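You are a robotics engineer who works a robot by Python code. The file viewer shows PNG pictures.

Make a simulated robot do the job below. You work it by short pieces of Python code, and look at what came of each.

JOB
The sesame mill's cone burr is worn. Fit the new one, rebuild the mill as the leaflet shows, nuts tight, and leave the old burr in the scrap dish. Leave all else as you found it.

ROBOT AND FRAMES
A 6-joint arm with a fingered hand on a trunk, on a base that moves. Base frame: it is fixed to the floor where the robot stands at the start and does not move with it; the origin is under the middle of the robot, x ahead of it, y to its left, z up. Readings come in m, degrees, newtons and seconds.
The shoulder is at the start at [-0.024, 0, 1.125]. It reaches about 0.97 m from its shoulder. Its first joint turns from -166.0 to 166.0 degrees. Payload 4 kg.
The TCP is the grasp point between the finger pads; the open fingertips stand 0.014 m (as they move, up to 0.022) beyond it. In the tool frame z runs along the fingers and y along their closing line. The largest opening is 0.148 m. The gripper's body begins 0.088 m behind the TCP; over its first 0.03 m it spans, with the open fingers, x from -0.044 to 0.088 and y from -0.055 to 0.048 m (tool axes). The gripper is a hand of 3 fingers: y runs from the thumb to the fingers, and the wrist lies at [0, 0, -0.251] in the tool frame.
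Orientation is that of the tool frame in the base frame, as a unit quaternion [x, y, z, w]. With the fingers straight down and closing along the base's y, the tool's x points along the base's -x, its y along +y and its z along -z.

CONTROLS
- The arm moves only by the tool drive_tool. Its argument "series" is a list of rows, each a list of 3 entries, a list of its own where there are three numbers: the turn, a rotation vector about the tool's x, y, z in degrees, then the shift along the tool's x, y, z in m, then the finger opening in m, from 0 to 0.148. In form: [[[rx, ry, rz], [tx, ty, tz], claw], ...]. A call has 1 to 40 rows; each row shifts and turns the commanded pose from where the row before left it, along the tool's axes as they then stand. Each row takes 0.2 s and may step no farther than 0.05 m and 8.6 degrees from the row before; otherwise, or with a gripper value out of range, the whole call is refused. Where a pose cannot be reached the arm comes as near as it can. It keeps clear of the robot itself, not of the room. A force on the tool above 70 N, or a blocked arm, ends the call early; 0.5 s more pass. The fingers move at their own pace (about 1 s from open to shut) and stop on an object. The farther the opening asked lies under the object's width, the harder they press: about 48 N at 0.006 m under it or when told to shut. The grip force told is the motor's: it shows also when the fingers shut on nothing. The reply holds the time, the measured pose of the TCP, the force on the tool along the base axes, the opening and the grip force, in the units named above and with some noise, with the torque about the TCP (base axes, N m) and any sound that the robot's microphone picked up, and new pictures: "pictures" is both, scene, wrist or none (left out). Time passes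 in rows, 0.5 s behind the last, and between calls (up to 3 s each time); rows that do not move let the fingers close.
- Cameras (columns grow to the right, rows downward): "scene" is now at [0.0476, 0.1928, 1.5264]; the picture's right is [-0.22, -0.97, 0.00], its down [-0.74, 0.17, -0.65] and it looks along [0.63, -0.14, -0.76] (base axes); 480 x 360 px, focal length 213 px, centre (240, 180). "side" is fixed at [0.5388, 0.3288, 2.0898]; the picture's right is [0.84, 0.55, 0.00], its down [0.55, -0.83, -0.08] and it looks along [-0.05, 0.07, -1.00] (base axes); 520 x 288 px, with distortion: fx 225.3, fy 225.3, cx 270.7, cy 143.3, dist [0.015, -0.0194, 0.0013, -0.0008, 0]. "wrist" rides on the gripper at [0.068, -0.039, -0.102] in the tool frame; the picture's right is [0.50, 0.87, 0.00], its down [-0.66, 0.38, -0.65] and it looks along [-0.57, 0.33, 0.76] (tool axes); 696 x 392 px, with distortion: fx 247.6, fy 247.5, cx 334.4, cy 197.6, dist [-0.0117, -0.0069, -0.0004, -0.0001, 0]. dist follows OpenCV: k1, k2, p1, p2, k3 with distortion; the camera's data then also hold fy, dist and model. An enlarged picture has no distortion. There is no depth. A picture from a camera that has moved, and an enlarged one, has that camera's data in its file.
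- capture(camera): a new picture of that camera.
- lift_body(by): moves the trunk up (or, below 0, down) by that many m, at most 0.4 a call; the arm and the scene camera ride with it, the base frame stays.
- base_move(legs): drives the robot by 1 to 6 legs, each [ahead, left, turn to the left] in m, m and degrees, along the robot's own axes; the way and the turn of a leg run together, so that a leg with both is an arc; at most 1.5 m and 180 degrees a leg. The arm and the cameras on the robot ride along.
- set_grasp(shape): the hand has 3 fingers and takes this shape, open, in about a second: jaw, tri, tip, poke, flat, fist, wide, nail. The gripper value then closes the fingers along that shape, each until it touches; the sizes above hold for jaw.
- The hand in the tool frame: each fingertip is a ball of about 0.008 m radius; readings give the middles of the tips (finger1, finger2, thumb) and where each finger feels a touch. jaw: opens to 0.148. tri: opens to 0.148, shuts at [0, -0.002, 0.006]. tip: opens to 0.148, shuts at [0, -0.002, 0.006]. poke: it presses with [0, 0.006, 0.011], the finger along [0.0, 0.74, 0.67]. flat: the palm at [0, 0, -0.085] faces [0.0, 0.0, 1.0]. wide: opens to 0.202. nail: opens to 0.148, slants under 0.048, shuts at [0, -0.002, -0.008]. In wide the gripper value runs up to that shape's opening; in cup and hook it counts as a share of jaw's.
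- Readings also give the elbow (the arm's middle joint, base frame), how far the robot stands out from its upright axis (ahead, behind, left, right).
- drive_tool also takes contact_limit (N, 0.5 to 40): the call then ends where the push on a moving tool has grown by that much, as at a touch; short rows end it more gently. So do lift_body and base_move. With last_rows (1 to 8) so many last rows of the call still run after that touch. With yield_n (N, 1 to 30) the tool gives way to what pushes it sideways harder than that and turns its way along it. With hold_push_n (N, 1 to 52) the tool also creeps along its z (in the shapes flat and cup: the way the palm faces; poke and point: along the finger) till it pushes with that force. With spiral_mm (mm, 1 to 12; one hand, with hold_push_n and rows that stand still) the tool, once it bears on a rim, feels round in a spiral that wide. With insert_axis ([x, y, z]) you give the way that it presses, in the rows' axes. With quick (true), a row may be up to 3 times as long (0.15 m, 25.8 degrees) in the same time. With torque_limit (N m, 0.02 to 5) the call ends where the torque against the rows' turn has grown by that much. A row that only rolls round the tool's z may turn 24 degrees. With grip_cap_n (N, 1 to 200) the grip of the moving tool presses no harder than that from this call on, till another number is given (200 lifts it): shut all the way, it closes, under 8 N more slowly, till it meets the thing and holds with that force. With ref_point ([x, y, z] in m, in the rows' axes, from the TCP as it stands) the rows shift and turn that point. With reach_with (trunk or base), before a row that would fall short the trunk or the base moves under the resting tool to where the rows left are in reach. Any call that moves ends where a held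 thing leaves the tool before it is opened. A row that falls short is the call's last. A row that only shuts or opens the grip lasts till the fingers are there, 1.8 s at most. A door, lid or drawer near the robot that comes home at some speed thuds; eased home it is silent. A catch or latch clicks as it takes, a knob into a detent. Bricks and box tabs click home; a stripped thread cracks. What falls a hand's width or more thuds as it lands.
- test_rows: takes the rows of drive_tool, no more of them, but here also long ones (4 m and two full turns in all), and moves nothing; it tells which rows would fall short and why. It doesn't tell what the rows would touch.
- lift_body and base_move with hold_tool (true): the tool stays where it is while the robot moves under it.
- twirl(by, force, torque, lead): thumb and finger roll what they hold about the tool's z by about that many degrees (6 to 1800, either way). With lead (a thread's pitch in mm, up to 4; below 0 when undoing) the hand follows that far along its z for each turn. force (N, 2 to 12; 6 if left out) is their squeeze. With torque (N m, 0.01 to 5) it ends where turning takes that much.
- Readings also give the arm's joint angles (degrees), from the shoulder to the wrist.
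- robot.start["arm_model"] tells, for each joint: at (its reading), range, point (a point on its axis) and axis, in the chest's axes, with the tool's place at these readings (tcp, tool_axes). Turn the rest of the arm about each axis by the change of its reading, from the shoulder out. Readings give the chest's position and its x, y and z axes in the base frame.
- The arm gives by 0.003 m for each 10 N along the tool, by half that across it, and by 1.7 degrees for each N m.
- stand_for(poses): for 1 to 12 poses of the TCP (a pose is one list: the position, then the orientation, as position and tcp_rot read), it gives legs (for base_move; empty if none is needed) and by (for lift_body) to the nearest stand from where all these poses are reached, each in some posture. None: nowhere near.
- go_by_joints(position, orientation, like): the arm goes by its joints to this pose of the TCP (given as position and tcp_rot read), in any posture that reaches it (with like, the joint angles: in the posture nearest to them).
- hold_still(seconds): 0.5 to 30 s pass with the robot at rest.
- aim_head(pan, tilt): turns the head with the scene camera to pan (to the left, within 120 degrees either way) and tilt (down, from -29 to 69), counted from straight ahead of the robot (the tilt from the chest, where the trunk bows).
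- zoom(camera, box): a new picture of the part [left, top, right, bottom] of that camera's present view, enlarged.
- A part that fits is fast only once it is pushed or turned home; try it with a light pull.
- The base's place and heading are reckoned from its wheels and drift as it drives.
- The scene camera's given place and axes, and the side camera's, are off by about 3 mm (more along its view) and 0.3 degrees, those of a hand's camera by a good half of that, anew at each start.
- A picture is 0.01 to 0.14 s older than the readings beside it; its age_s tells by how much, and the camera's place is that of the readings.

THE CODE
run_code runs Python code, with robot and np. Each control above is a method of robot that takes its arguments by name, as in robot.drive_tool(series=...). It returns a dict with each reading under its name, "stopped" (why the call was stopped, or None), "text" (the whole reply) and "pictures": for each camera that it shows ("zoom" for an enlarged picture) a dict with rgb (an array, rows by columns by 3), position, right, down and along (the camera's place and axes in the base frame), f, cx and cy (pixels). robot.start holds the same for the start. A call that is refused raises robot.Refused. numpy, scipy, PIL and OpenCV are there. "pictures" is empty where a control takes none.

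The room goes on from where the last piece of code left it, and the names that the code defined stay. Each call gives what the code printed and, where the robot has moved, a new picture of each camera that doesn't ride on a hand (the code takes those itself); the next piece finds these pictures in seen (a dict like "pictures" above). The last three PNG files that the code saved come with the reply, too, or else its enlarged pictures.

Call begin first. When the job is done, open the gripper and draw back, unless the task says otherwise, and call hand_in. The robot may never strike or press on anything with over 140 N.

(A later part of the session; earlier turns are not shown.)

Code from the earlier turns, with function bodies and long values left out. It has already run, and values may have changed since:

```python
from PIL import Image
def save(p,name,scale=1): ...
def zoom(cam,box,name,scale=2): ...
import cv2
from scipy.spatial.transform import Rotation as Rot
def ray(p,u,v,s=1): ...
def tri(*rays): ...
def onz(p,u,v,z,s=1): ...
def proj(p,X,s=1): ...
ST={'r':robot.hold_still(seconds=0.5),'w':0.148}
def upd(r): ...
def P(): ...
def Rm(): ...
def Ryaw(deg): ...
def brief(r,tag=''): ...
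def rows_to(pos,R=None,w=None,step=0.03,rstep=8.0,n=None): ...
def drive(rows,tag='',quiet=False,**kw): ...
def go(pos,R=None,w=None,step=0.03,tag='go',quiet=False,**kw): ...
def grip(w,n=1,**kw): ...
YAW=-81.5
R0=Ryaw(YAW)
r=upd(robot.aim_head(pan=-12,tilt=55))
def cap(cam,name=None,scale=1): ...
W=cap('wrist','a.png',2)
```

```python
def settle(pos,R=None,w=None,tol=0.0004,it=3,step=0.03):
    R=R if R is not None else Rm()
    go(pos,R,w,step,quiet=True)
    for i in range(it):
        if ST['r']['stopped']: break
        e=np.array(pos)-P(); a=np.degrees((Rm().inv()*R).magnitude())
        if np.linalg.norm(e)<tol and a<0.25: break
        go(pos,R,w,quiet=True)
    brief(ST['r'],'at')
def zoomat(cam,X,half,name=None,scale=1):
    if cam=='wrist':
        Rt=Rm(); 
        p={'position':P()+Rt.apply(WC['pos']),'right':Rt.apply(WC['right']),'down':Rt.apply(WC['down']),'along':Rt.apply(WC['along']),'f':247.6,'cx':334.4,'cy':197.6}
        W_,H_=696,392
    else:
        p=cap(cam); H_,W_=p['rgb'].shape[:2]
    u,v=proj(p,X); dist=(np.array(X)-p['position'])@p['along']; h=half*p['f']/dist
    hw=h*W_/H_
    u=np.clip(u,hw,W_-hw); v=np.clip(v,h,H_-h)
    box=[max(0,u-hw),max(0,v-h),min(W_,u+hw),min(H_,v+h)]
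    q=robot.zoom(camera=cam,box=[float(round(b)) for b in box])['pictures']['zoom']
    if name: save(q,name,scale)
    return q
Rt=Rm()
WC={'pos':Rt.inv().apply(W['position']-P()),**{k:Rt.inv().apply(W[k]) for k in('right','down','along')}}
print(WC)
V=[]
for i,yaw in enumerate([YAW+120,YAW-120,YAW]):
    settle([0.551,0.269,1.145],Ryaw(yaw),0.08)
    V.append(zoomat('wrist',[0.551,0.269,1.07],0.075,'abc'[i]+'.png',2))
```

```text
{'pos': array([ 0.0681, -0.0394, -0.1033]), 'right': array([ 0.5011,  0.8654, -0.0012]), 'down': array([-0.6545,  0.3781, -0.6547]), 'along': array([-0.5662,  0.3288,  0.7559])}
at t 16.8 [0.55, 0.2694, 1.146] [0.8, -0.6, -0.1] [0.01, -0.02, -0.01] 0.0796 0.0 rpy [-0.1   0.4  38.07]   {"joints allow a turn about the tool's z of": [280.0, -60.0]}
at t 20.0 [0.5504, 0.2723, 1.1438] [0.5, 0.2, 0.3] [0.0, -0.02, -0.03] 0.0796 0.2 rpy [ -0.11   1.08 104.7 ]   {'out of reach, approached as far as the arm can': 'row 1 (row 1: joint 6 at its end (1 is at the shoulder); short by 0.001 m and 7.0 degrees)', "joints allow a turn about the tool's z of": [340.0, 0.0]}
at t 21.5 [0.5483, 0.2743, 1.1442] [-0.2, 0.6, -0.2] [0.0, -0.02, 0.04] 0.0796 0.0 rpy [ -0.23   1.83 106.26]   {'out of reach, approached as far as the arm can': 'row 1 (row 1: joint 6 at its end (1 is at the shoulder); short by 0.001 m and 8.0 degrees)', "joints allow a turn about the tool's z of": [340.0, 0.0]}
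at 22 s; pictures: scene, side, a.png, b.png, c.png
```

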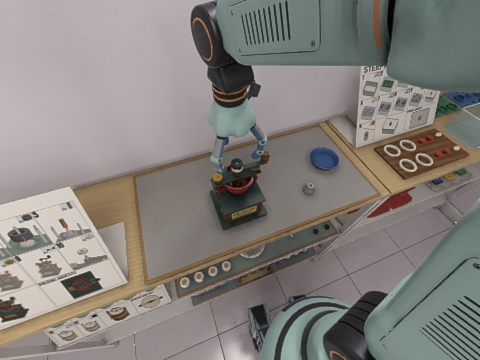

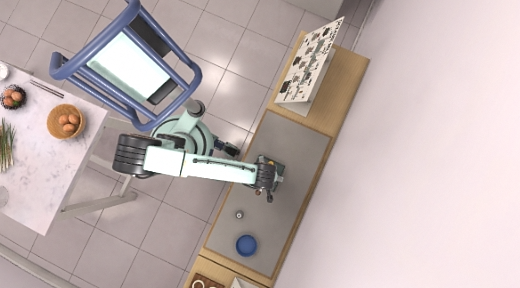

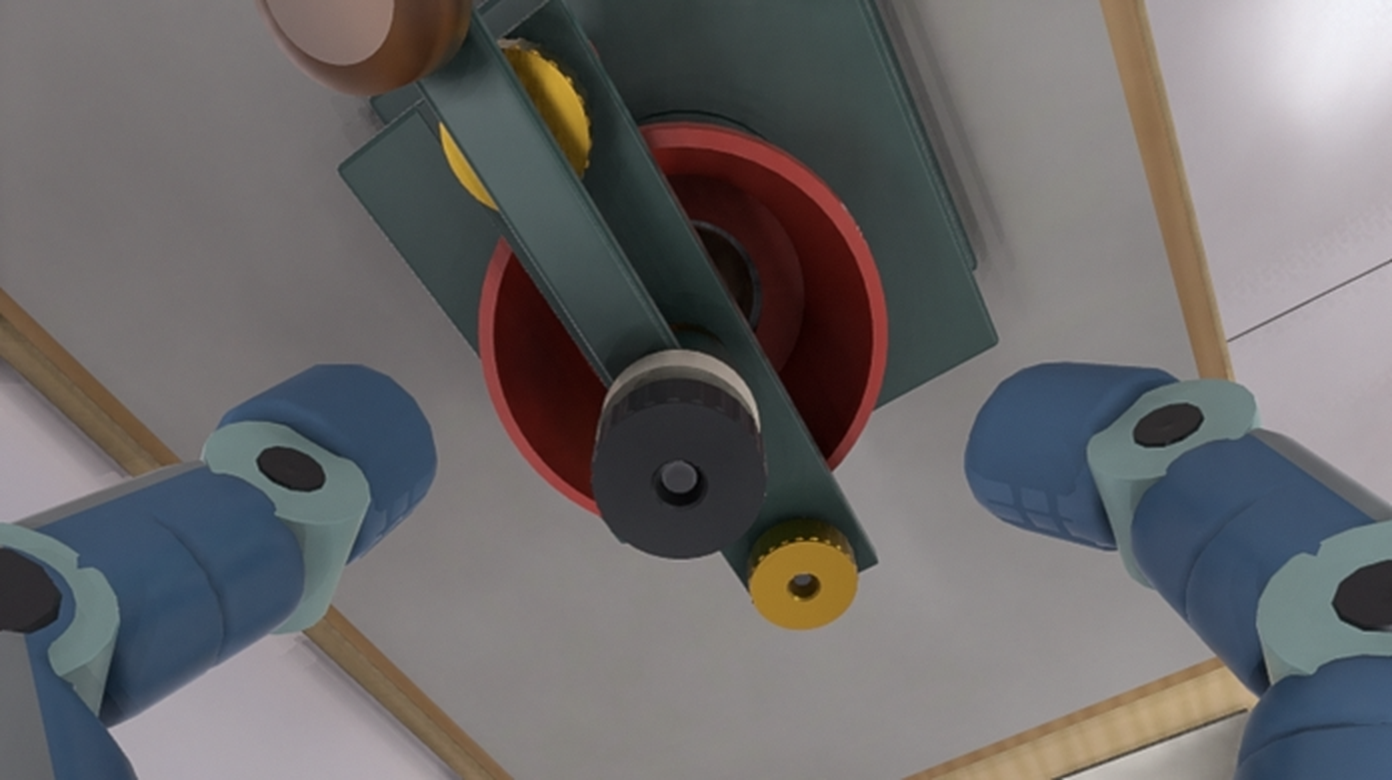

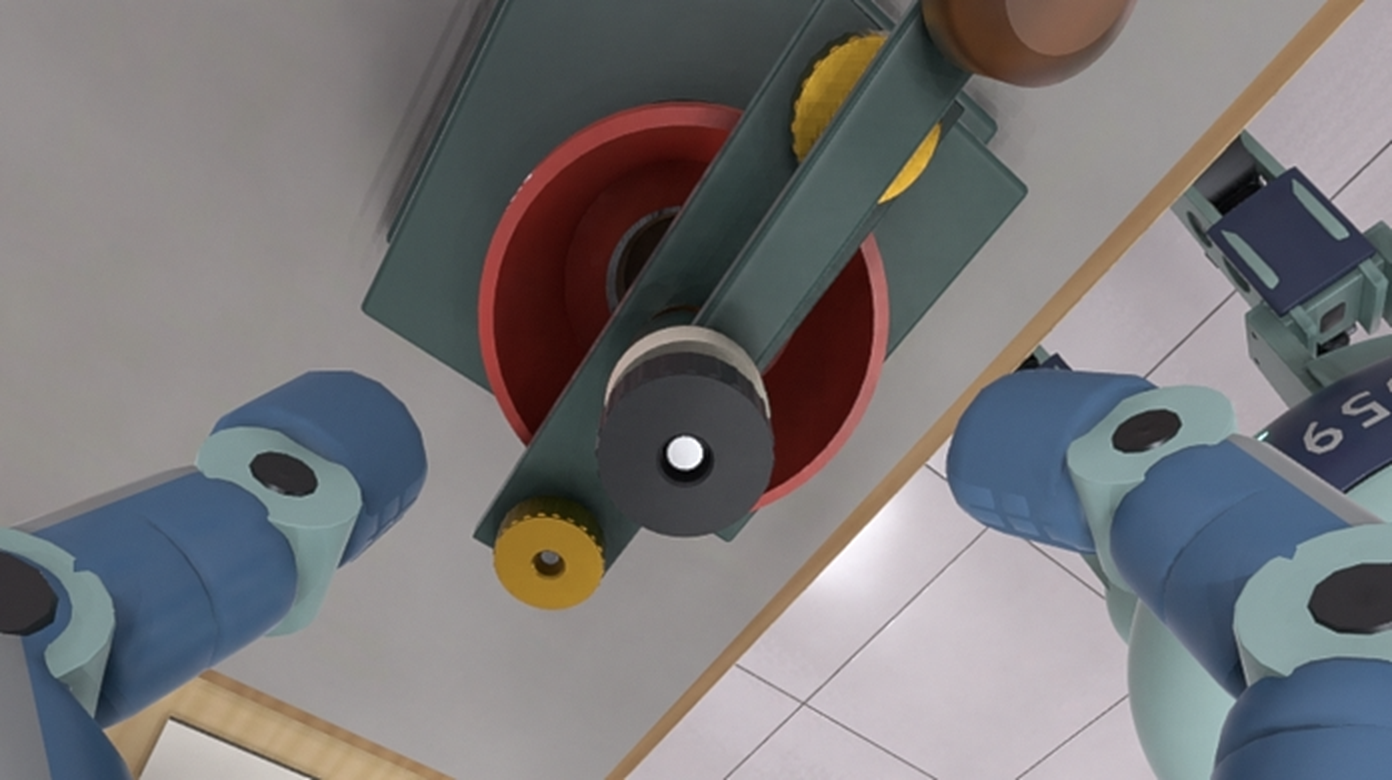

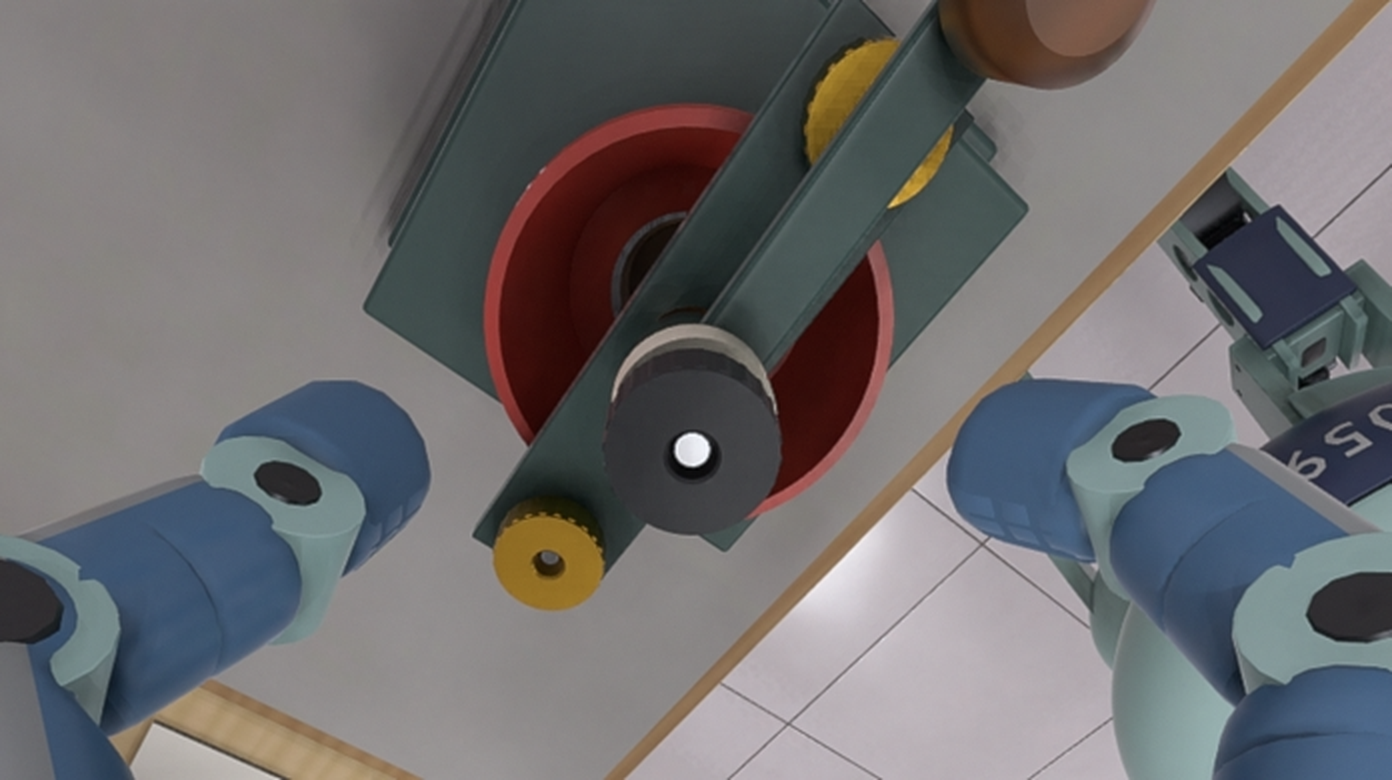

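```python
def curyaw():
    y=(Rm()*Rot.from_quat([0,1,0,0]).inv()).as_euler('xyz',degrees=True)[2]
    j=ST['r']['joint angles']; est=-j[0]-j[6]-89.5
    return y+360*round((est-y)/360)
print(curyaw())
def goyaw(pos,yaw,w=None,step=0.03):
    y0=curyaw(); p0=P(); k=int(np.ceil(abs(yaw-y0)/150)) or 1
    for i in range(1,k+1):
        go(p0+(np.array(pos)-p0)*i/k,Ryaw(y0+(yaw-y0)*i/k),w,step,quiet=True)
goyaw([0.551,0.269,1.145],YAW)
brief(ST['r'])
for i in range(3): brief(upd(robot.hold_still(seconds=0.5)),'hold')
for i in range(4):
    go([0.551,0.269,1.145],R0); print(ST['r']['joint angles'],ST['r']['chest position'],ST['r']['tcp_rot'])
    brief(upd(robot.hold_still(seconds=0.5)),'hold')
V[2]=zoomat('wrist',[0.551,0.269,1.07],0.075,'c.png',2)
```

```text
106.2565368541289
 t 27.2 [0.5515, 0.2696, 1.1438] [0.3, -0.5, -0.2] [0.0, 0.03, 0.02] 0.0796 0.0 rpy [  0.01   0.16 -81.24]   {"joints allow a turn about the tool's z of": [160.0, -180.0]}
hold t 27.7 [0.5516, 0.2697, 1.1438] [0.6, 0.3, -0.1] [-0.01, -0.01, 0.02] 0.0796 0.1 rpy [  0.17   0.15 -81.08]   {'mean force': [-0.08, 0.07, 0.03]}
hold t 28.2 [0.5516, 0.2697, 1.1438] [0.0, -0.9, -0.4] [-0.02, -0.01, -0.02] 0.0796 0.0 rpy [  0.26   0.22 -81.08]   {'mean force': [0.3, 0.11, -0.2]}
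hold t 28.7 [0.5516, 0.2697, 1.1438] [-0.7, -0.4, -0.4] [-0.03, 0.0, 0.0] 0.0796 0.0 rpy [  0.26   0.22 -81.08]   {'mean force': [-0.14, -0.01, 0.41]}
go t 29.2 [0.55, 0.2686, 1.1456] [0.1, 0.1, 0.9] [0.01, -0.03, 0.0] 0.0796 0.1 rpy [  0.05  -0.41 -81.65]   {"joints allow a turn about the tool's z of": [160.0, -180.0]}
[-20.0, 0.8, 0.0, 104.1, -3.2, 68.1, 12.7] [0.117, 0.137, 1.1301] [0.654, 0.757, -0.002, 0.003]
hold t 29.7 [0.55, 0.2686, 1.1455] [0.1, -0.2, 0.3] [-0.02, 0.02, -0.02] 0.0796 0.0 rpy [  0.05  -0.41 -81.65]   {'mean force': [0.13, 0.04, 0.0]}
go t 30.2 [0.552, 0.2675, 1.145] [-0.4, -0.2, 0.0] [0.01, 0.0, 0.01] 0.0796 0.1 rpy [ -0.39   0.27 -81.65]   {"joints allow a turn about the tool's z of": [160.0, -180.0]}
[-19.5, 1.0, 0.0, 103.8, -2.3, 68.3, 11.8] [0.1172, 0.1369, 1.1301] [0.654, 0.757, -0.001, -0.004]
hold t 30.7 [0.5519, 0.2677, 1.1451] [0.6, -0.1, -0.3] [-0.02, -0.02, 0.0] 0.0796 0.2 rpy [ -0.39   0.27 -81.65]   {'mean force': [-0.17, -0.04, -0.15]}
go t 31.2 [0.5497, 0.2696, 1.1458] [-0.1, -0.6, -0.3] [0.01, 0.01, 0.0] 0.0796 0.1 rpy [  0.17   0.15 -81.72]   {"joints allow a turn about the tool's z of": [160.0, -180.0]}
[-19.9, 0.6, 0.0, 104.4, -2.7, 67.7, 12.4] [0.117, 0.137, 1.1301] [0.654, 0.756, 0.002, 0.0]
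hold t 31.7 [0.5497, 0.2695, 1.1457] [-0.1, 0.4, -1.4] [-0.01, 0.02, 0.01] 0.0796 0.1 rpy [  0.17   0.15 -81.72]   {'mean force': [0.26, 0.03, 0.18]}
go t 32.2 [0.5515, 0.2704, 1.1442] [0.4, -0.4, 1.4] [-0.03, -0.01, 0.03] 0.0796 0.1 rpy [  0.05  -0.41 -80.92]   {"joints allow a turn about the tool's z of": [160.0, -180.0]}
[-20.2, 1.1, 0.0, 103.9, -3.2, 67.9, 12.3] [0.1172, 0.1371, 1.1301] [0.649, 0.761, -0.002, 0.003]
hold t 32.7 [0.5514, 0.2702, 1.1443] [0.0, 0.0, 0.0] [0.0, 0.01, -0.01] 0.0796 0.0 rpy [ -0.03  -0.32 -80.92]   {'mean force': [0.4, -0.13, 0.42]}
at 33 s; pictures: scene, side, c.png
```

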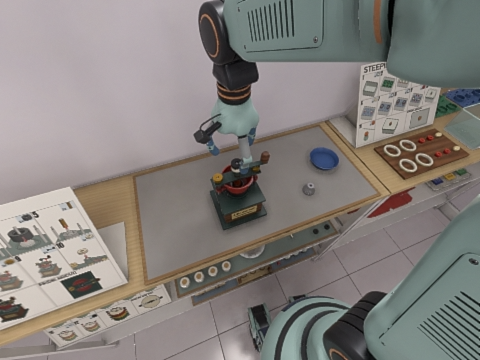

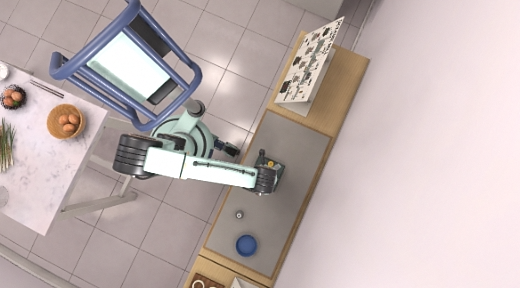

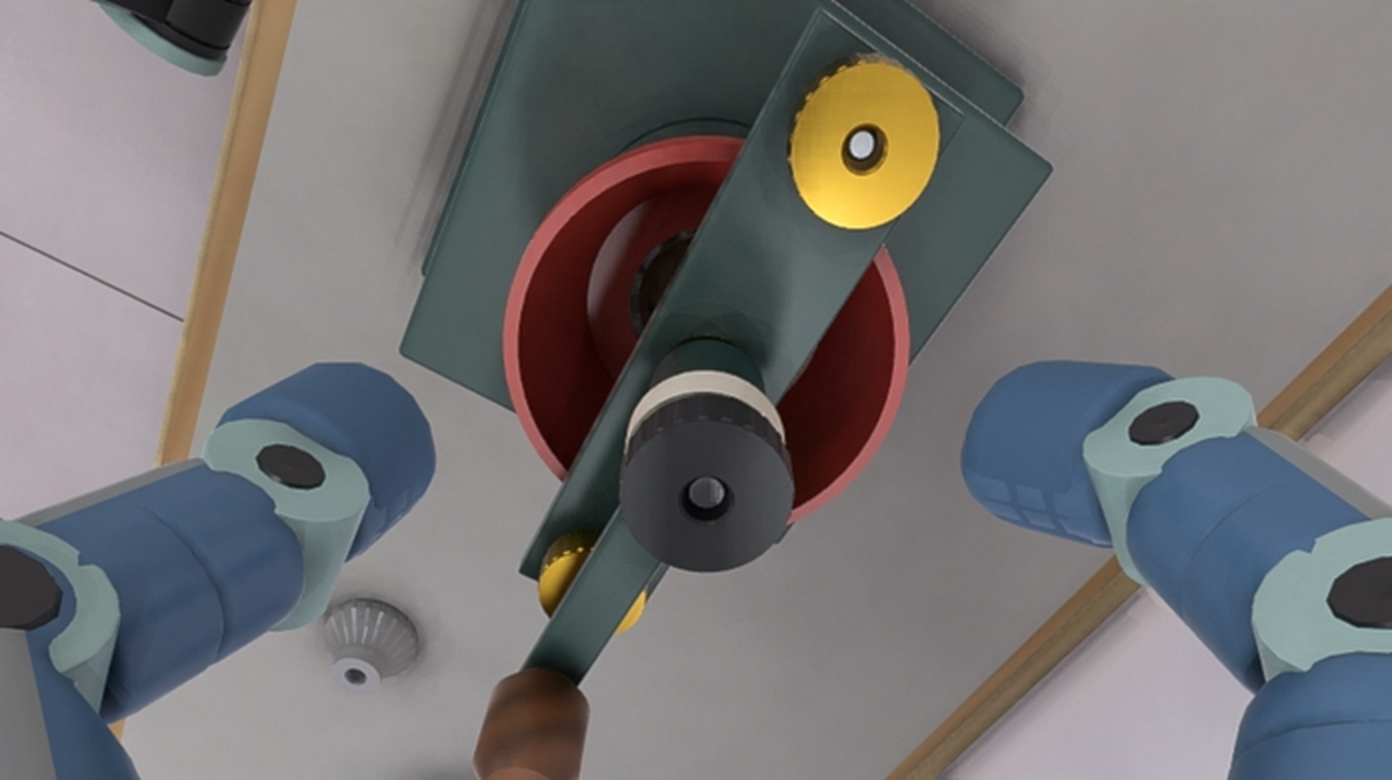

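```python
def rel(d,n=1,w=None,rot=(0,0,0),**kw):
    # d in base axes
    t=Rm().inv().apply(np.array(d,float)/n).tolist()
    return drive([[list(np.array(rot,float)/n),t,float(ST['w'] if w is None else w)]]*n,**kw)
p0=P(); cum=np.zeros(3)
def rp(): return (Rm()*Rot.from_quat([0,1,0,0]).inv()).as_euler('xyz',degrees=True).round(2)
for d in [(0,0,0),(0,0,0),(.0005,0,0),(.0005,0,0),(.0005,0,0),(-.0005,0,0),(-.0005,0,0),(-.0005,0,0),(0,.0005,0),(0,.0005,0),(0,-.0005,0),(0,-.0005,0),(0,0,.01),(0,0,.01),(0,0,-.01),(0,0,-.01),(0,0,0)]:
    rel(d,quiet=True); cum+=d
    print(d,((P()-p0-cum)*1000).round(1),rp(),ST['r']['joint angles'])
```

```text
(0, 0, 0) [0.  0.  0.1] [ -0.03  -0.32 -80.92] [-20.1, 1.1, 0.0, 103.9, -3.2, 67.9, 12.3]
(0, 0, 0) [0.  0.  0.1] [ -0.03  -0.32 -80.92] [-20.1, 1.1, 0.0, 103.9, -3.2, 67.9, 12.3]
(0.0005, 0, 0) [-1.2 -2.1  1.4] [ -0.03  -0.32 -81.08] [-20.0, 1.0, 0.0, 103.9, -3.1, 68.0, 12.1]
(0.0005, 0, 0) [ 0.7 -0.5  0. ] [ -0.03  -0.32 -80.92] [-20.0, 1.2, 0.0, 103.8, -3.1, 68.0, 12.1]
(0.0005, 0, 0) [ 0.1 -0.5  0. ] [ -0.03  -0.32 -81.08] [-20.0, 1.2, 0.0, 103.8, -3.1, 68.0, 12.1]
(-0.0005, 0, 0) [ 0.7 -0.5  0. ] [ -0.03  -0.32 -80.92] [-20.0, 1.2, 0.0, 103.8, -3.2, 68.0, 12.1]
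(-0.0005, 0, 0) [-1.9 -0.5  0.7] [ -0.03  -0.32 -80.92] [-20.1, 1.0, 0.0, 103.9, -3.2, 68.0, 12.2]
(-0.0005, 0, 0) [-1.3 -0.5  0.7] [ -0.03  -0.32 -80.92] [-20.1, 1.0, 0.0, 103.9, -3.2, 68.0, 12.2]
(0, 0.0005, 0) [-1.4 -1.   0.6] [ -0.03  -0.32 -80.92] [-20.1, 1.1, 0.0, 103.9, -3.2, 68.0, 12.2]
(0, 0.0005, 0) [-0.8 -0.3 -0.1] [ -0.03  -0.32 -81.08] [-20.2, 1.1, 0.0, 103.8, -3.2, 68.0, 12.3]
(0, -0.0005, 0) [-0.7  0.1 -0.1] [  0.05  -0.41 -80.99] [-20.2, 1.1, 0.0, 103.8, -3.2, 68.0, 12.3]
(0, -0.0005, 0) [ 0.3 -1.3  1. ] [  0.05  -0.41 -80.99] [-20.1, 1.1, 0.0, 103.9, -3.2, 68.0, 12.2]
(0, 0, 0.01) [-0.3 -1.2  0.3] [  0.05  -0.41 -80.99] [-20.2, 0.6, 0.0, 102.8, -3.1, 69.6, 12.2]
(0, 0, 0.01) [-1.7  0.   0.7] [  0.05  -0.41 -80.99] [-20.3, 0.1, 0.0, 101.7, -3.1, 71.2, 12.3]
(0, 0, -0.01) [-0.2  0.6  1.5] [  0.05  -0.41 -81.08] [-20.2, 0.7, 0.0, 102.7, -3.1, 69.6, 12.2]
(0, 0, -0.01) [-0.1 -0.1  1. ] [  0.05  -0.41 -81.08] [-20.1, 1.0, 0.0, 104.0, -3.2, 67.9, 12.3]
(0, 0, 0) [-0.5  0.1  1.1] [  0.05  -0.41 -80.99] [-20.2, 1.0, 0.0, 104.1, -3.2, 67.9, 12.3]
at 40 s; pictures: scene, side
```

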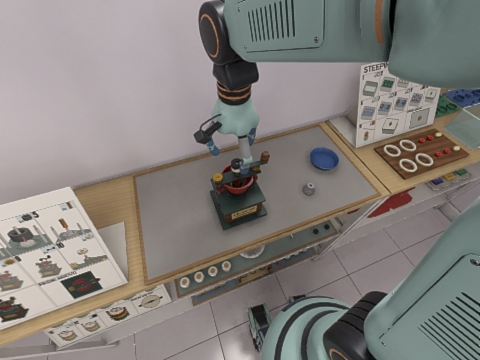

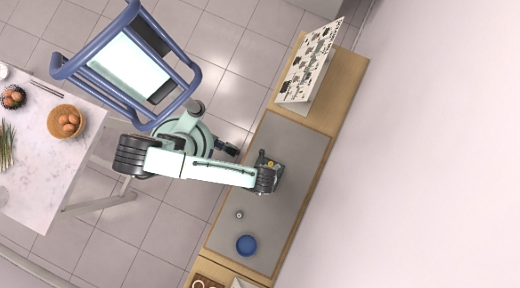

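```python
for n,pts in [('black',[(680,484),(686,459),(707,499)]),('spindle',[(679,476),(684,452),(706,493)]),('brassL',[(804,586),(549,563),(864,149)]),('postL',[(803,580),(549,557),(862,144)])]:
    print(n,*tri(*[ray(v,*q,2) for v,q in zip(V,pts)]))
from scipy.optimize import least_squares
from scipy.ndimage import map_coordinates, gaussian_filter
def projN(p,X):
    q=np.asarray(X)-p['position']; z=q@p['along']; x=q@p['right']/z; y=q@p['down']/z
    if 'dist' in p and p['dist'] is not None:
        k1,k2,p1,p2,k3=p['dist']; r2=x*x+y*y; c=1+k1*r2+k2*r2*r2+k3*r2**3
        x,y=x*c+2*p1*x*y+p2*(r2+2*x*x), y*c+p1*(r2+2*y*y)+2*p2*x*y
    return np.stack([p['cx']+p['f']*x,p['cy']+p.get('fy',p['f'])*y],-1)
def ortho(p,c,z,half=0.04,res=0.0001,grid=0.005):
    # top view on plane z; up = +x, left = +y
    n=int(2*half/res); a=(np.arange(n)-n/2)*res
    X=np.stack([c[0]-a[:,None]+0*a[None,:],c[1]-a[None,:]+0*a[:,None],np.full((n,n),z)],-1)
    uv=projN(p,X).astype('float32')
    im=cv2.remap(np.ascontiguousarray(p['rgb']).astype('uint8'),uv[...,0],uv[...,1],cv2.INTER_CUBIC)
    if grid:
        k=int(half/grid)
        for i in range(-k,k+1):
            for j in range(-k,k+1):
                cv2.circle(im,(int(n/2+i*grid/res),int(n/2+j*grid/res)),2 if (i or j) else 3,(0,255,0) if (i or j) else (255,0,255),-1)
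    return im
def draw(p,circles=(),pts=(),name='a.png',s=2):
    im=cv2.resize(np.ascontiguousarray(p['rgb']).astype('uint8'),None,fx=s,fy=s,interpolation=cv2.INTER_CUBIC)
    t=np.linspace(0,2*np.pi,48,endpoint=False)
    for c,r in circles:
        X=np.array(c)+r*np.stack([np.cos(t),np.sin(t),0*t],-1)
        for u,v in (projN(p,X)+0.5)*s-0.5: cv2.circle(im,(int(round(u)),int(round(v))),1,(0,255,0),-1)
    for c in pts:
        u,v=(projN(p,np.array(c))+0.5)*s-0.5; cv2.drawMarker(im,(int(round(u)),int(round(v))),(255,0,255),cv2.MARKER_CROSS,12,1)
    if name: Image.fromarray(im).save(name)
    return im
for v,pts in zip(V,[[(592,480),(767,480)],[(597,452),(775,452)],[(620,493),(794,493)]]):
    print(np.linalg.norm(onz(v,*pts[0],1.099,2)-onz(v,*pts[1],1.099,2)))
```

```text
black [0.555  0.268  1.1046] [0.0003, 0.0004, 0.0006]
spindle [0.5552 0.2679 1.1022] [0.0002, 0.0007, 0.0008]
brassL [0.5468 0.3199 1.0687] [0.0005, 0.0004, 0.0007]
postL [0.5468 0.3201 1.0659] [0.0006, 0.0005, 0.0009]
0.030461815772247734
0.03045650523484007
0.03065051478527222
at 40 s; pictures: none, as the robot has not moved
```

```python
def fine(pos,tol=0.0005,it=5,gain=0.6,ax=(1,1,1),tag='fine'):
    for i in range(it):
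        e=(np.array(pos)-P())*np.array(ax)
        if np.linalg.norm(e)<tol: break
        rel(e*gain,quiet=True)
        if ST['r']['stopped']: break
    if tag: brief(ST['r'],tag)
def shift(pos,step=0.03,w=None,**kw):
    d=np.array(pos)-P(); n=int(max(1,np.ceil(np.linalg.norm(d)/step)))
    return rel(d,n,w,**kw)
C=np.array([0.555,0.268]); U=np.array([-0.0082,0.052]); U/=np.linalg.norm(U); F=np.array([U[1],-U[0]])
shift([0.555,0.268,1.17],quiet=True)
shift([0.52,0.45,1.17],quiet=True)
for sh in ['nail','tip']:
    r=upd(robot.set_grasp(shape=sh)); print(sh,r['fingertips'],r['gripper_width'])
    for w in (0.06,0.04,0.025):
        grip(w,quiet=True); print(w,ST['r']['fingertips'],ST['r']['gripper_width'])
    zoom('scene',[100,60,220,190],sh+'.png',1.5)
grip(0.09)
go([0.47,0.40,1.04],Ryaw(YAW))
W1=zoomat('wrist',[*C,1.05],0.10,'a.png',2)
```

```text
nail [[0.0696, 0.0392, 0.0065], [-0.0692, 0.041, 0.0067], [0.0003, -0.0811, 0.0063]] 0.1432
0.06 [[0.0283, 0.0153, -0.0024], [-0.0279, 0.0158, -0.0016], [0.0003, -0.0344, -0.0012]] 0.0557
0.04 [[0.0223, 0.0118, -0.0092], [-0.0217, 0.0127, -0.0096], [0.0, -0.0271, -0.009]] 0.0382
0.025 [[0.0156, 0.0085, -0.0093], [-0.0158, 0.0089, -0.0081], [-0.0002, -0.0202, -0.0087]] 0.0218
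tip [[0.0708, 0.0399, 0.0065], [-0.0702, 0.0403, 0.0074], [0.0008, -0.0793, 0.007]] 0.1467
0.06 [[0.0326, 0.0183, 0.0063], [-0.0327, 0.0184, 0.0051], [0.0001, -0.0376, 0.0061]] 0.06
0.04 [[0.0227, 0.0132, 0.0056], [-0.0237, 0.013, 0.0044], [0.0006, -0.0273, 0.0062]] 0.0393
0.025 [[0.0159, 0.0094, 0.0059], [-0.0157, 0.0085, 0.0053], [0.0, -0.0198, 0.0051]] 0.0244
grip t 55.2 [0.5191, 0.4488, 1.1703] [0.1, 0.7, -0.2] [0.01, 0.01, 0.03] 0.09 0.0 rpy [  0.06  -0.25 -81.08]   {'mean force': [-0.05, 0.08, 0.09], "joints allow a turn about the tool's z of": [130.0, -200.0]}
go t 56.7 [0.4698, 0.4013, 1.0372] [0.2, -0.4, 0.7] [0.03, -0.01, 0.0] 0.09 0.1 rpy [  0.25   0.06 -81.49]   {"joints allow a turn about the tool's z of": [130.0, -210.0]}
at 57 s; pictures: scene, side, nail.png, tip.png, a.png
```

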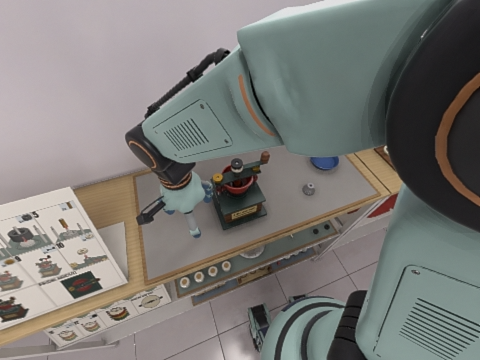

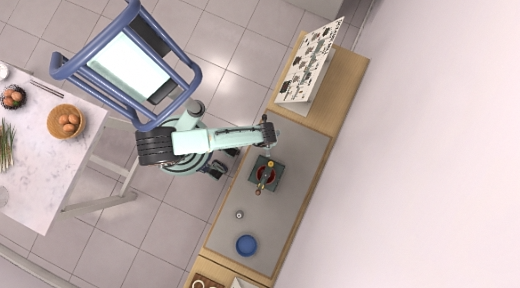

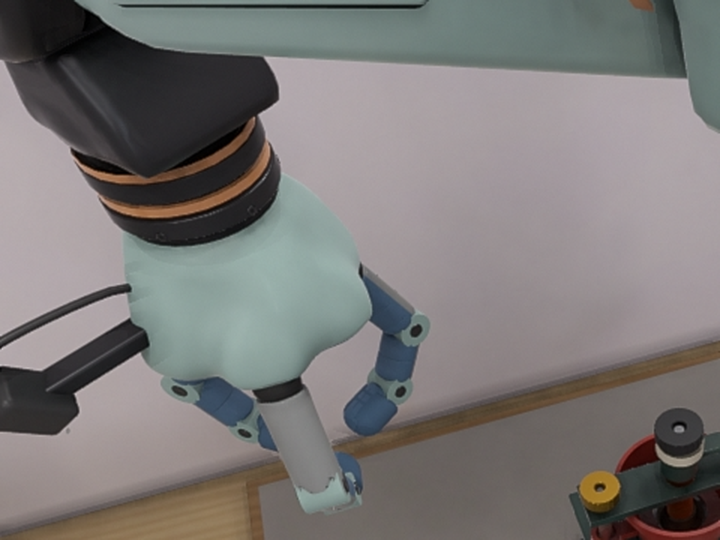

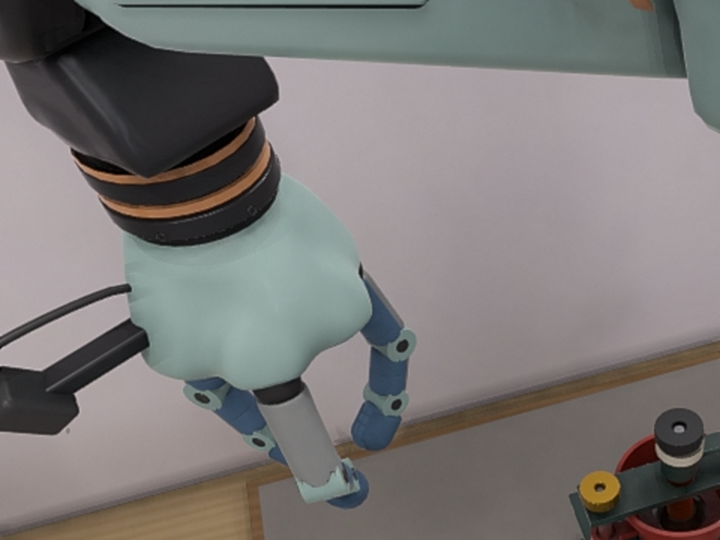

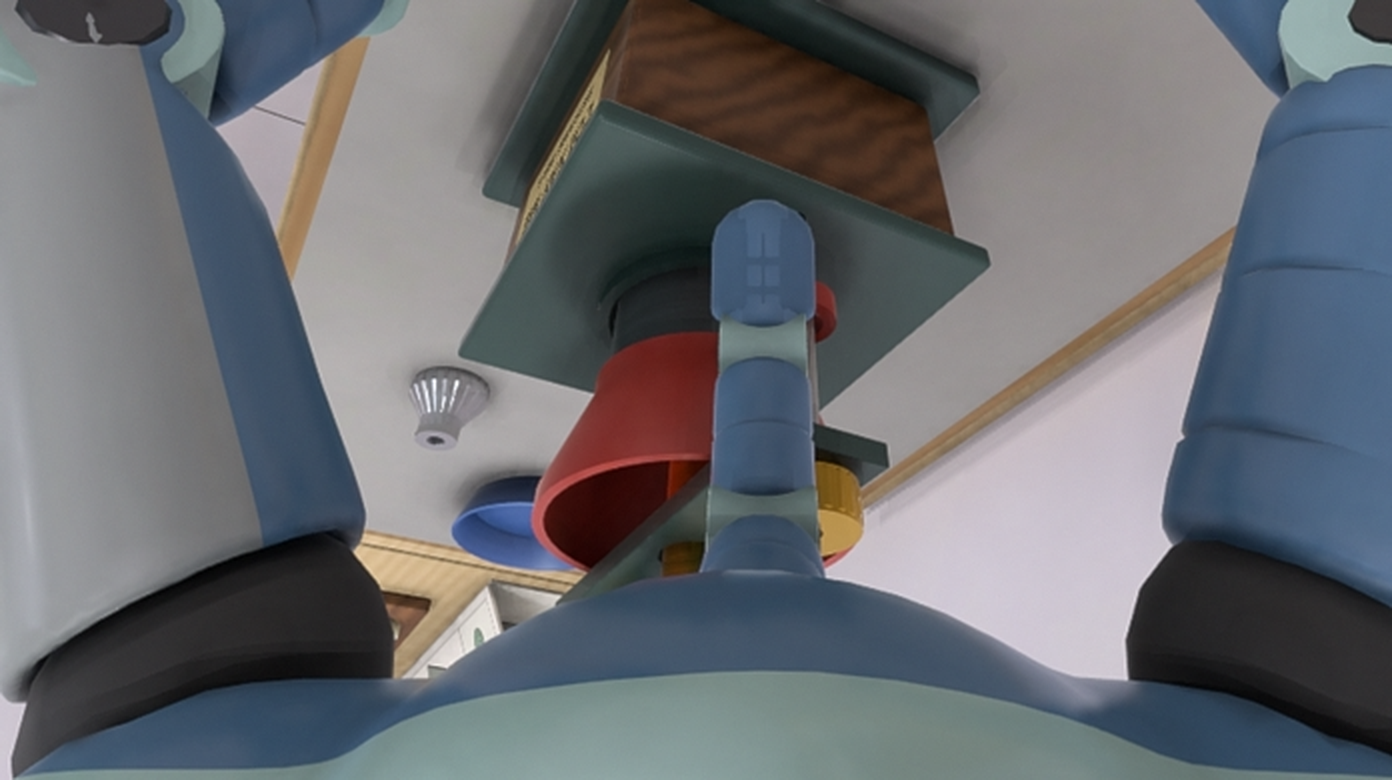

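```python
def tiltpose(az,dist,zc,tilt,target=None):
    # camera at azimuth az from the target, looking at it
    target=C if target is None else target
    yaw=YAW+(az-128.4)
    Rb=Ryaw(yaw); ax=Rb.apply(WC['right'])
    Rn=Rot.from_rotvec(-np.radians(tilt)*ax)*Rb
    if Rn.apply(WC['along'])[2]<Rb.apply(WC['along'])[2]: Rn=Rot.from_rotvec(np.radians(tilt)*ax)*Rb
    cam=np.array([target[0]+dist*np.cos(np.radians(az)),target[1]+dist*np.sin(np.radians(az)),zc])
    return cam-Rn.apply(WC['pos']),Rn
pos,Rn=tiltpose(135,0.24,1.15,25); print(pos,Rn.apply([0,0,1]),Rn.apply(WC['along']))
t=robot.test_rows(series=rows_to(pos,Rn)); print(t['text'])
if 'every row' in t['text']:
    go(pos,Rn,0.09)
    W2=zoomat('wrist',[*C,1.06],0.065,'a.png',2)
```

```text
[0.4668 0.3566 1.0896] [ 0.2996 -0.298  -0.9063] [ 0.6477 -0.6433 -0.4084]
every row is in reach
fingertips at the last pose, as now bent (base frame): [[0.485, 0.404, 1.075], [0.504, 0.32, 1.109], [0.42, 0.339, 1.075]]
go t 57.9 [0.4692, 0.3563, 1.0922] [0.1, -0.5, 0.0] [0.02, -0.03, -0.04] 0.0901 0.1 rpy [ 13.31 -21.25 -77.61]   {"joints allow a turn about the tool's z of": [110.0, -230.0]}
at 58 s; pictures: scene, side, a.png
```

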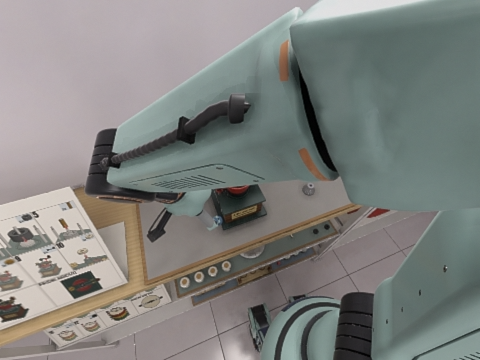

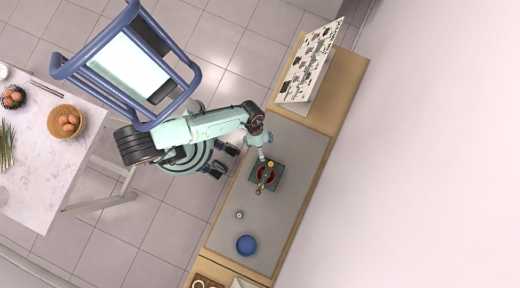

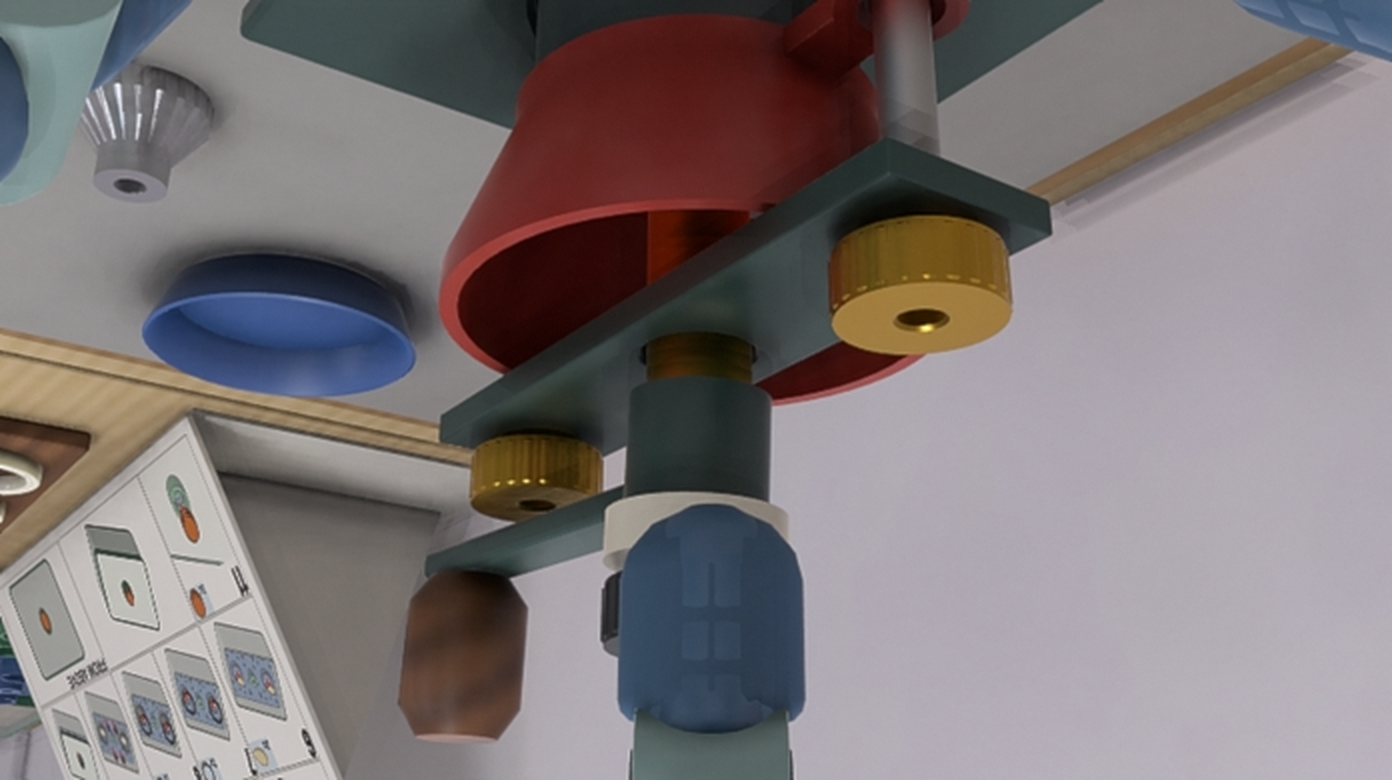

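```python
REFpose=(P().copy(),Rm())
rel(np.array([-0.028,-0.028,0.0]),2)
W3=zoomat('wrist',[*C,1.075],0.045,'a.png',2)
REFpose=(P().copy(),Rm())
def zat(p,u,v,c,r,s=2):
    # height where the ray meets the near (r>0) or far (r<0) side of an upright cylinder at c
    o,d=ray(p,u,v,s); h=np.linalg.norm(d[:2]); D=(np.array(c[:2])-o[:2])@d[:2]/h
    return o[2]+d[2]*(D-r)/h
W4=zoomat('wrist',[*C,1.03],0.08,'b.png',2)
```

```text
t 58.8 [0.4406, 0.327, 1.0925] [-0.2, 0.0, 0.5] [0.01, -0.04, -0.03] 0.0901 0.0 rpy [ 13.01 -21.32 -77.4 ]   {"joints allow a turn about the tool's z of": [110.0, -230.0]}
at 59 s; pictures: scene, side, a.png, b.png
```

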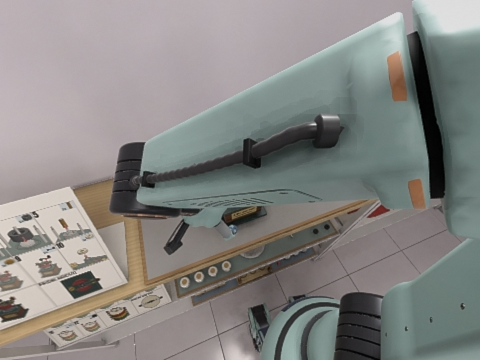

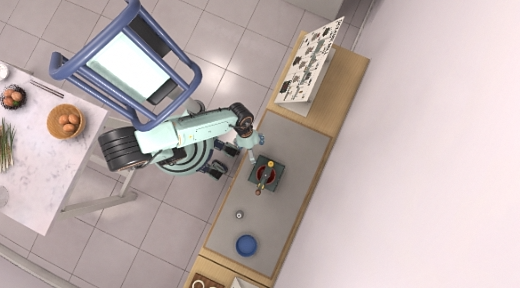

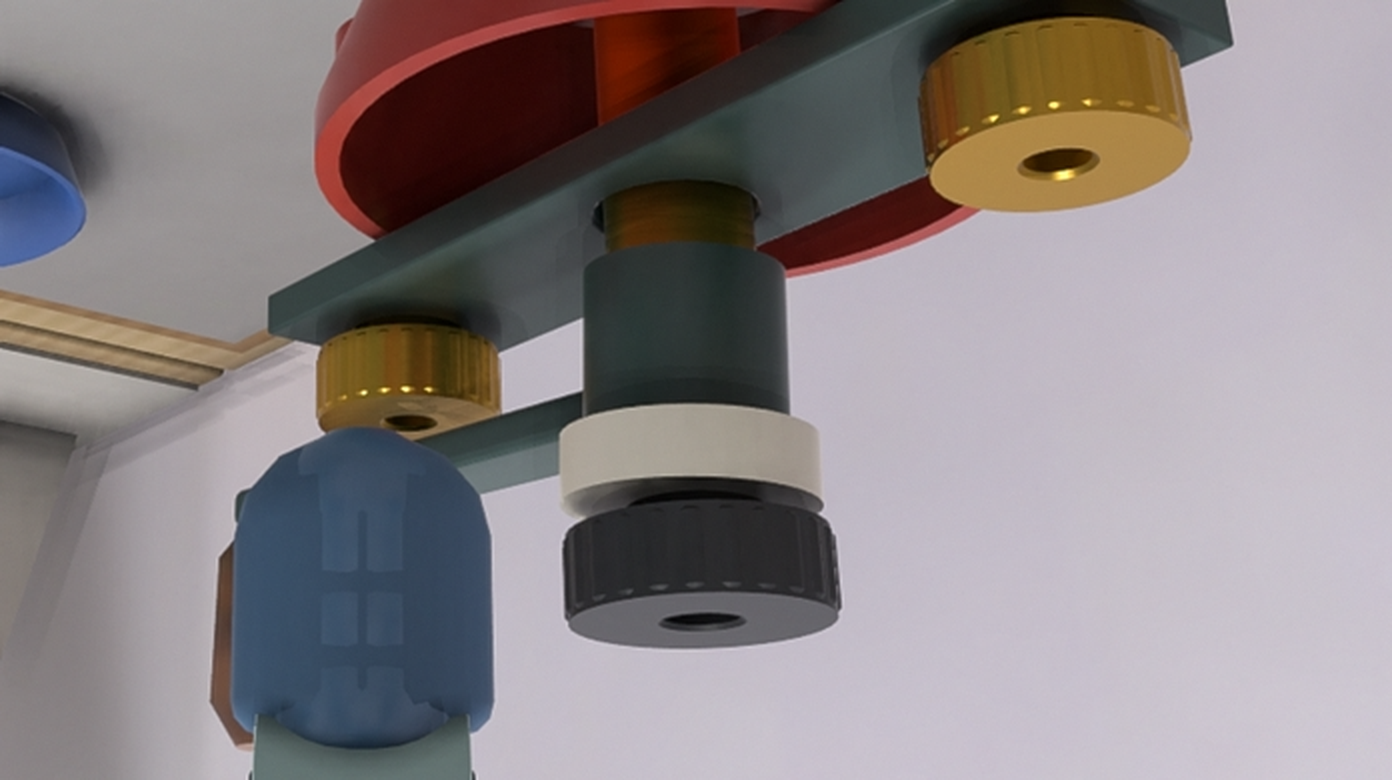

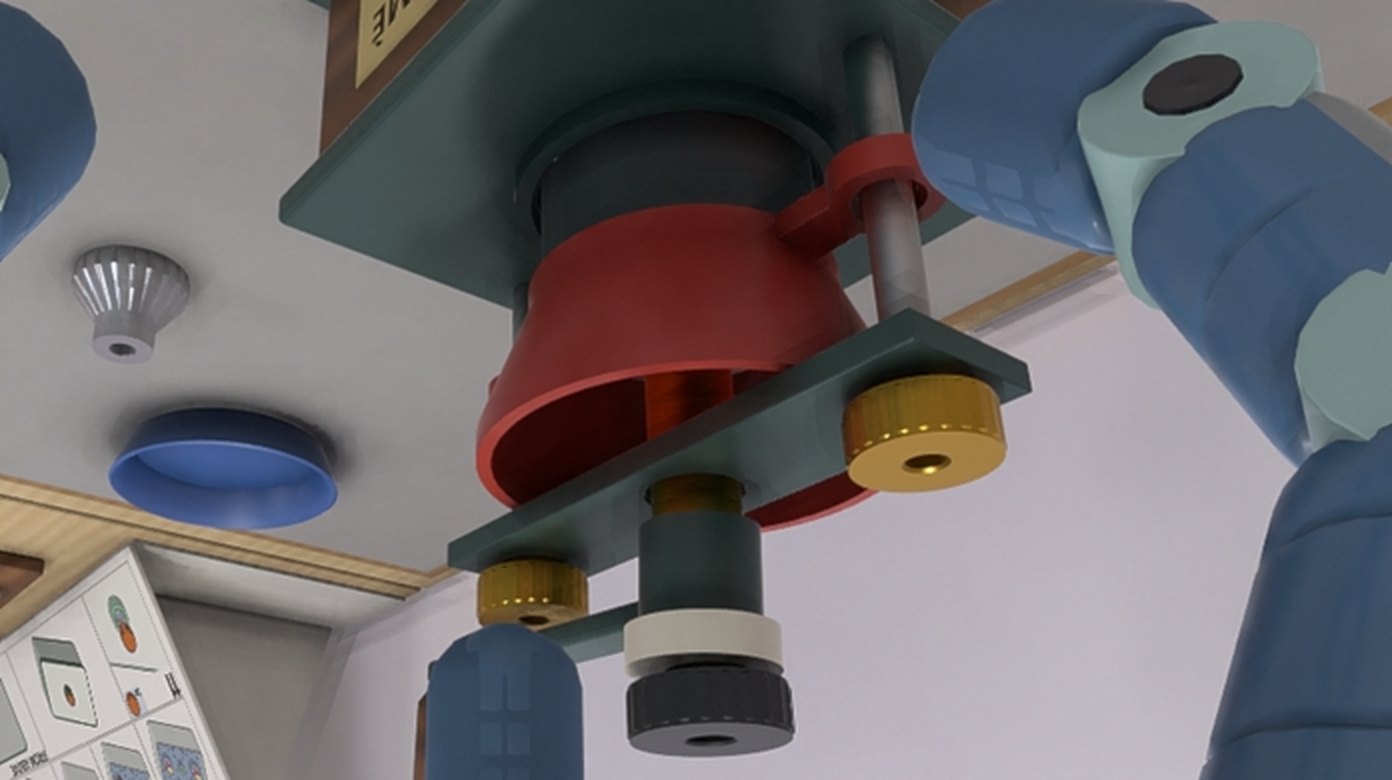

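```python
PL=C+0.0527*U; PR=C-0.0527*U
def wid(p,a,b,X,s=2):
    o,d1=ray(p,*a,s); _,d2=ray(p,*b,s); return np.linalg.norm(d1-d2)*np.linalg.norm(np.array(X)-o)
print('black top',zat(W3,703,620,C,0),'dia',wid(W3,(563,570),(841,570),[*C,1.1]))
print('black near top/bot',zat(W3,700,590,C,.0146),zat(W3,700,501,C,.0146))
print('white dia',wid(W3,(560,470),(822,470),[*C,1.088]),'top/bot',zat(W3,695,477,C,.014),zat(W3,690,403,C,.014))
print('hub dia',wid(W3,(584,330),(787,330),[*C,1.075]),'bot',zat(W3,685,241,C,.011))
print('sleeve dia',wid(W3,(605,220),(755,220),[*C,1.06]),'bridge top',zat(W3,680,180,C,.0095), 'hole',wid(W3,(592,215),(762,215),[*C,1.056]))
print('brassL top',zat(W3,1059,162,PL,0),'dia',wid(W3,(921,120),(1190,95),[*PL,1.064]),zat(W3,1055,110,PL,.012),zat(W3,1055,17,PL,.012))
print('brassR top',zat(W3,410,423,PR,0), tri(ray(W3,410,423,2),ray(W2,537,505,2),ray(V[2],590,598,2)))
print('hopper rim dia',wid(V[0],(478,325),(888,325),[*C,1.043]),'z',zat(W4,690,367,C,.043),'bot',zat(W4,685,204,C,.03))
print('ring dia',wid(W4,(540,220),(822,190),[*C,.99]),'seat top',zat(W4,680,110,C,.031),'deck',zat(W4,680,78,C,.034),zat(W4,868,36,PL,.0045))
print('post dia',wid(W4,(866,250),(922,240),[*PL,1.03]))
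print('deck corner',tri(ray(W4,280,215,2),ray(V[0],340,170,2) ,ray(V[2],401,351,2)),tri(ray(W4,280,215,2),ray(V[2],401,351,2),ray(W1,461,353,2)))
print('newburr',tri(ray(W4,122,349,2),ray(V[2],354,676,2),ray(W1,435,439,2)))
```

```text
black top 1.1019648226533942 dia 0.03057639459987606
black near top/bot 1.1019272681239756 1.09241559247285
white dia 0.029418068500957035 top/bot 1.0896027426117938 1.0813134168530492
hub dia 0.02332899814397888 bot 1.0611099917646953
sleeve dia 0.017651106534804104 bridge top 1.052847290112209 hole 0.02012560454545014
brassL top 1.0655197590460854 dia 0.025622028780274964 1.0652616228224612 1.0555165052874955
brassR top 1.0660441828943483 (array([0.5644, 0.2128, 1.0655]), [0.001, 0.0005, 0.0005])
hopper rim dia 0.0866247914943302 z 1.047740441090645 bot 1.0052210884371267
ring dia 0.060772400090374386 seat top 0.983404718378542 deck 0.9779578148984824 0.9793296083719816
post dia 0.009488793679564136
deck corner (array([0.533 , 0.2097, 1.0145]), [0.0486, 0.0764, 0.0311]) (array([0.5024, 0.1918, 0.9754]), [0.0002, 0.0006, 0.0005])
newburr (array([0.5559, 0.0121, 0.9185]), [0.0007, 0.0007, 0.0006])
at 59 s; pictures: none, as the robot has not moved
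```

```python
go([0.48,0.42,1.12],R0,0.09)
go([0.53,0.45,0.94],R0,0.02)
brief(upd(robot.hold_still(seconds=0.5)))
r=rel([0,0,-0.06],20,contact_limit=2.5); print(r['text'])
brief(upd(robot.hold_still(seconds=0.5)))
```

```text
go t 60.1 [0.4798, 0.4199, 1.1183] [-0.3, 1.1, 0.0] [0.01, -0.02, -0.01] 0.0901 0.1 rpy [ -0.11  -0.4  -81.4 ]   {"joints allow a turn about the tool's z of": [130.0, -210.0]}
go t 62.0 [0.5307, 0.4505, 0.9396] [1.5, -0.2, 0.3] [0.01, -0.01, -0.03] 0.0196 0.0 rpy [ -0.32   0.02 -81.56]   {"joints allow a turn about the tool's z of": [130.0, -210.0]}
 t 62.5 [0.5304, 0.4509, 0.9396] [1.0, -0.3, 0.3] [-0.01, 0.02, 0.02] 0.0197 0.0 rpy [ -0.24   0.1  -81.56]   {'mean force': [0.56, 0.16, 0.28]}
 t 65.9 [0.5296, 0.4525, 0.9039] [-0.4, 0.2, 0.6] [0.01, -0.02, -0.02] 0.0202 0.1 rpy [ -0.24   0.1  -81.56] STOP: stopped in row 14: the force on the tool changed by as much as was asked; the commanded pose now lies on the row's line, as far along as the tool got {'touch': [None, None, [-0.0015, -0.0197, 0.0142]], "joints allow a turn about the tool's z of": [130.0, -210.0], 'stopped in row 14': "the force on the tool changed by as much as was asked; the commanded pose now lies on the row's line, as far along as the tool got"}
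clock: 65.9
position: [0.5296, 0.4525, 0.9039]
tcp_rot: [0.653, 0.757, -0.001, -0.002]
contact_force: [-0.4, 0.2, 0.6]
ft_torque: [0.01, -0.02, -0.02]
gripper_width: 0.0202
grip_force: 0.1
shape: tip
fingertips: [[0.015, 0.0093, 0.0061], [-0.015, 0.0087, 0.0058], [-0.0004, -0.0185, 0.0063]]
touch: [-, -, [-0.0015, -0.0197, 0.0142]]
joint angles: [-39.8, 30.7, 0.0, 105.6, -7.5, 38.1, 37.1]
elbow: [0.3594, 0.2838, 1.4018]
joints allow a turn about the tool's z of: [130.0, -210.0]
trunk travel left (down, up): [-0.275, 0.042]
robot x, y, heading: [0.1737, 0.1388, 0.2]
stands out: [0.419, 0.278, 0.402, 0.26]
chest position: [0.117, 0.1369, 1.1301]
chest axes: [[0.9912, 0.0008, -0.1322], [-0.0008, 1.0, 0.0001], [0.1322, 0.0001, 0.9912]]
head pan, tilt: [-12.0, 55.1]
stopped in row 14: the force on the tool changed by as much as was asked; the commanded pose now lies on the row's line, as far along as the tool got
 t 66.4 [0.5296, 0.4525, 0.9039] [-0.3, 0.9, 0.7] [-0.01, 0.01, 0.01] 0.0202 0.1 rpy [ -0.24   0.1  -81.56]   {'mean force': [-0.28, 0.13, 0.09], 'touch': [None, None, [-0.0019, -0.02, 0.0142]]}
at 66 s; pictures: scene, side
```

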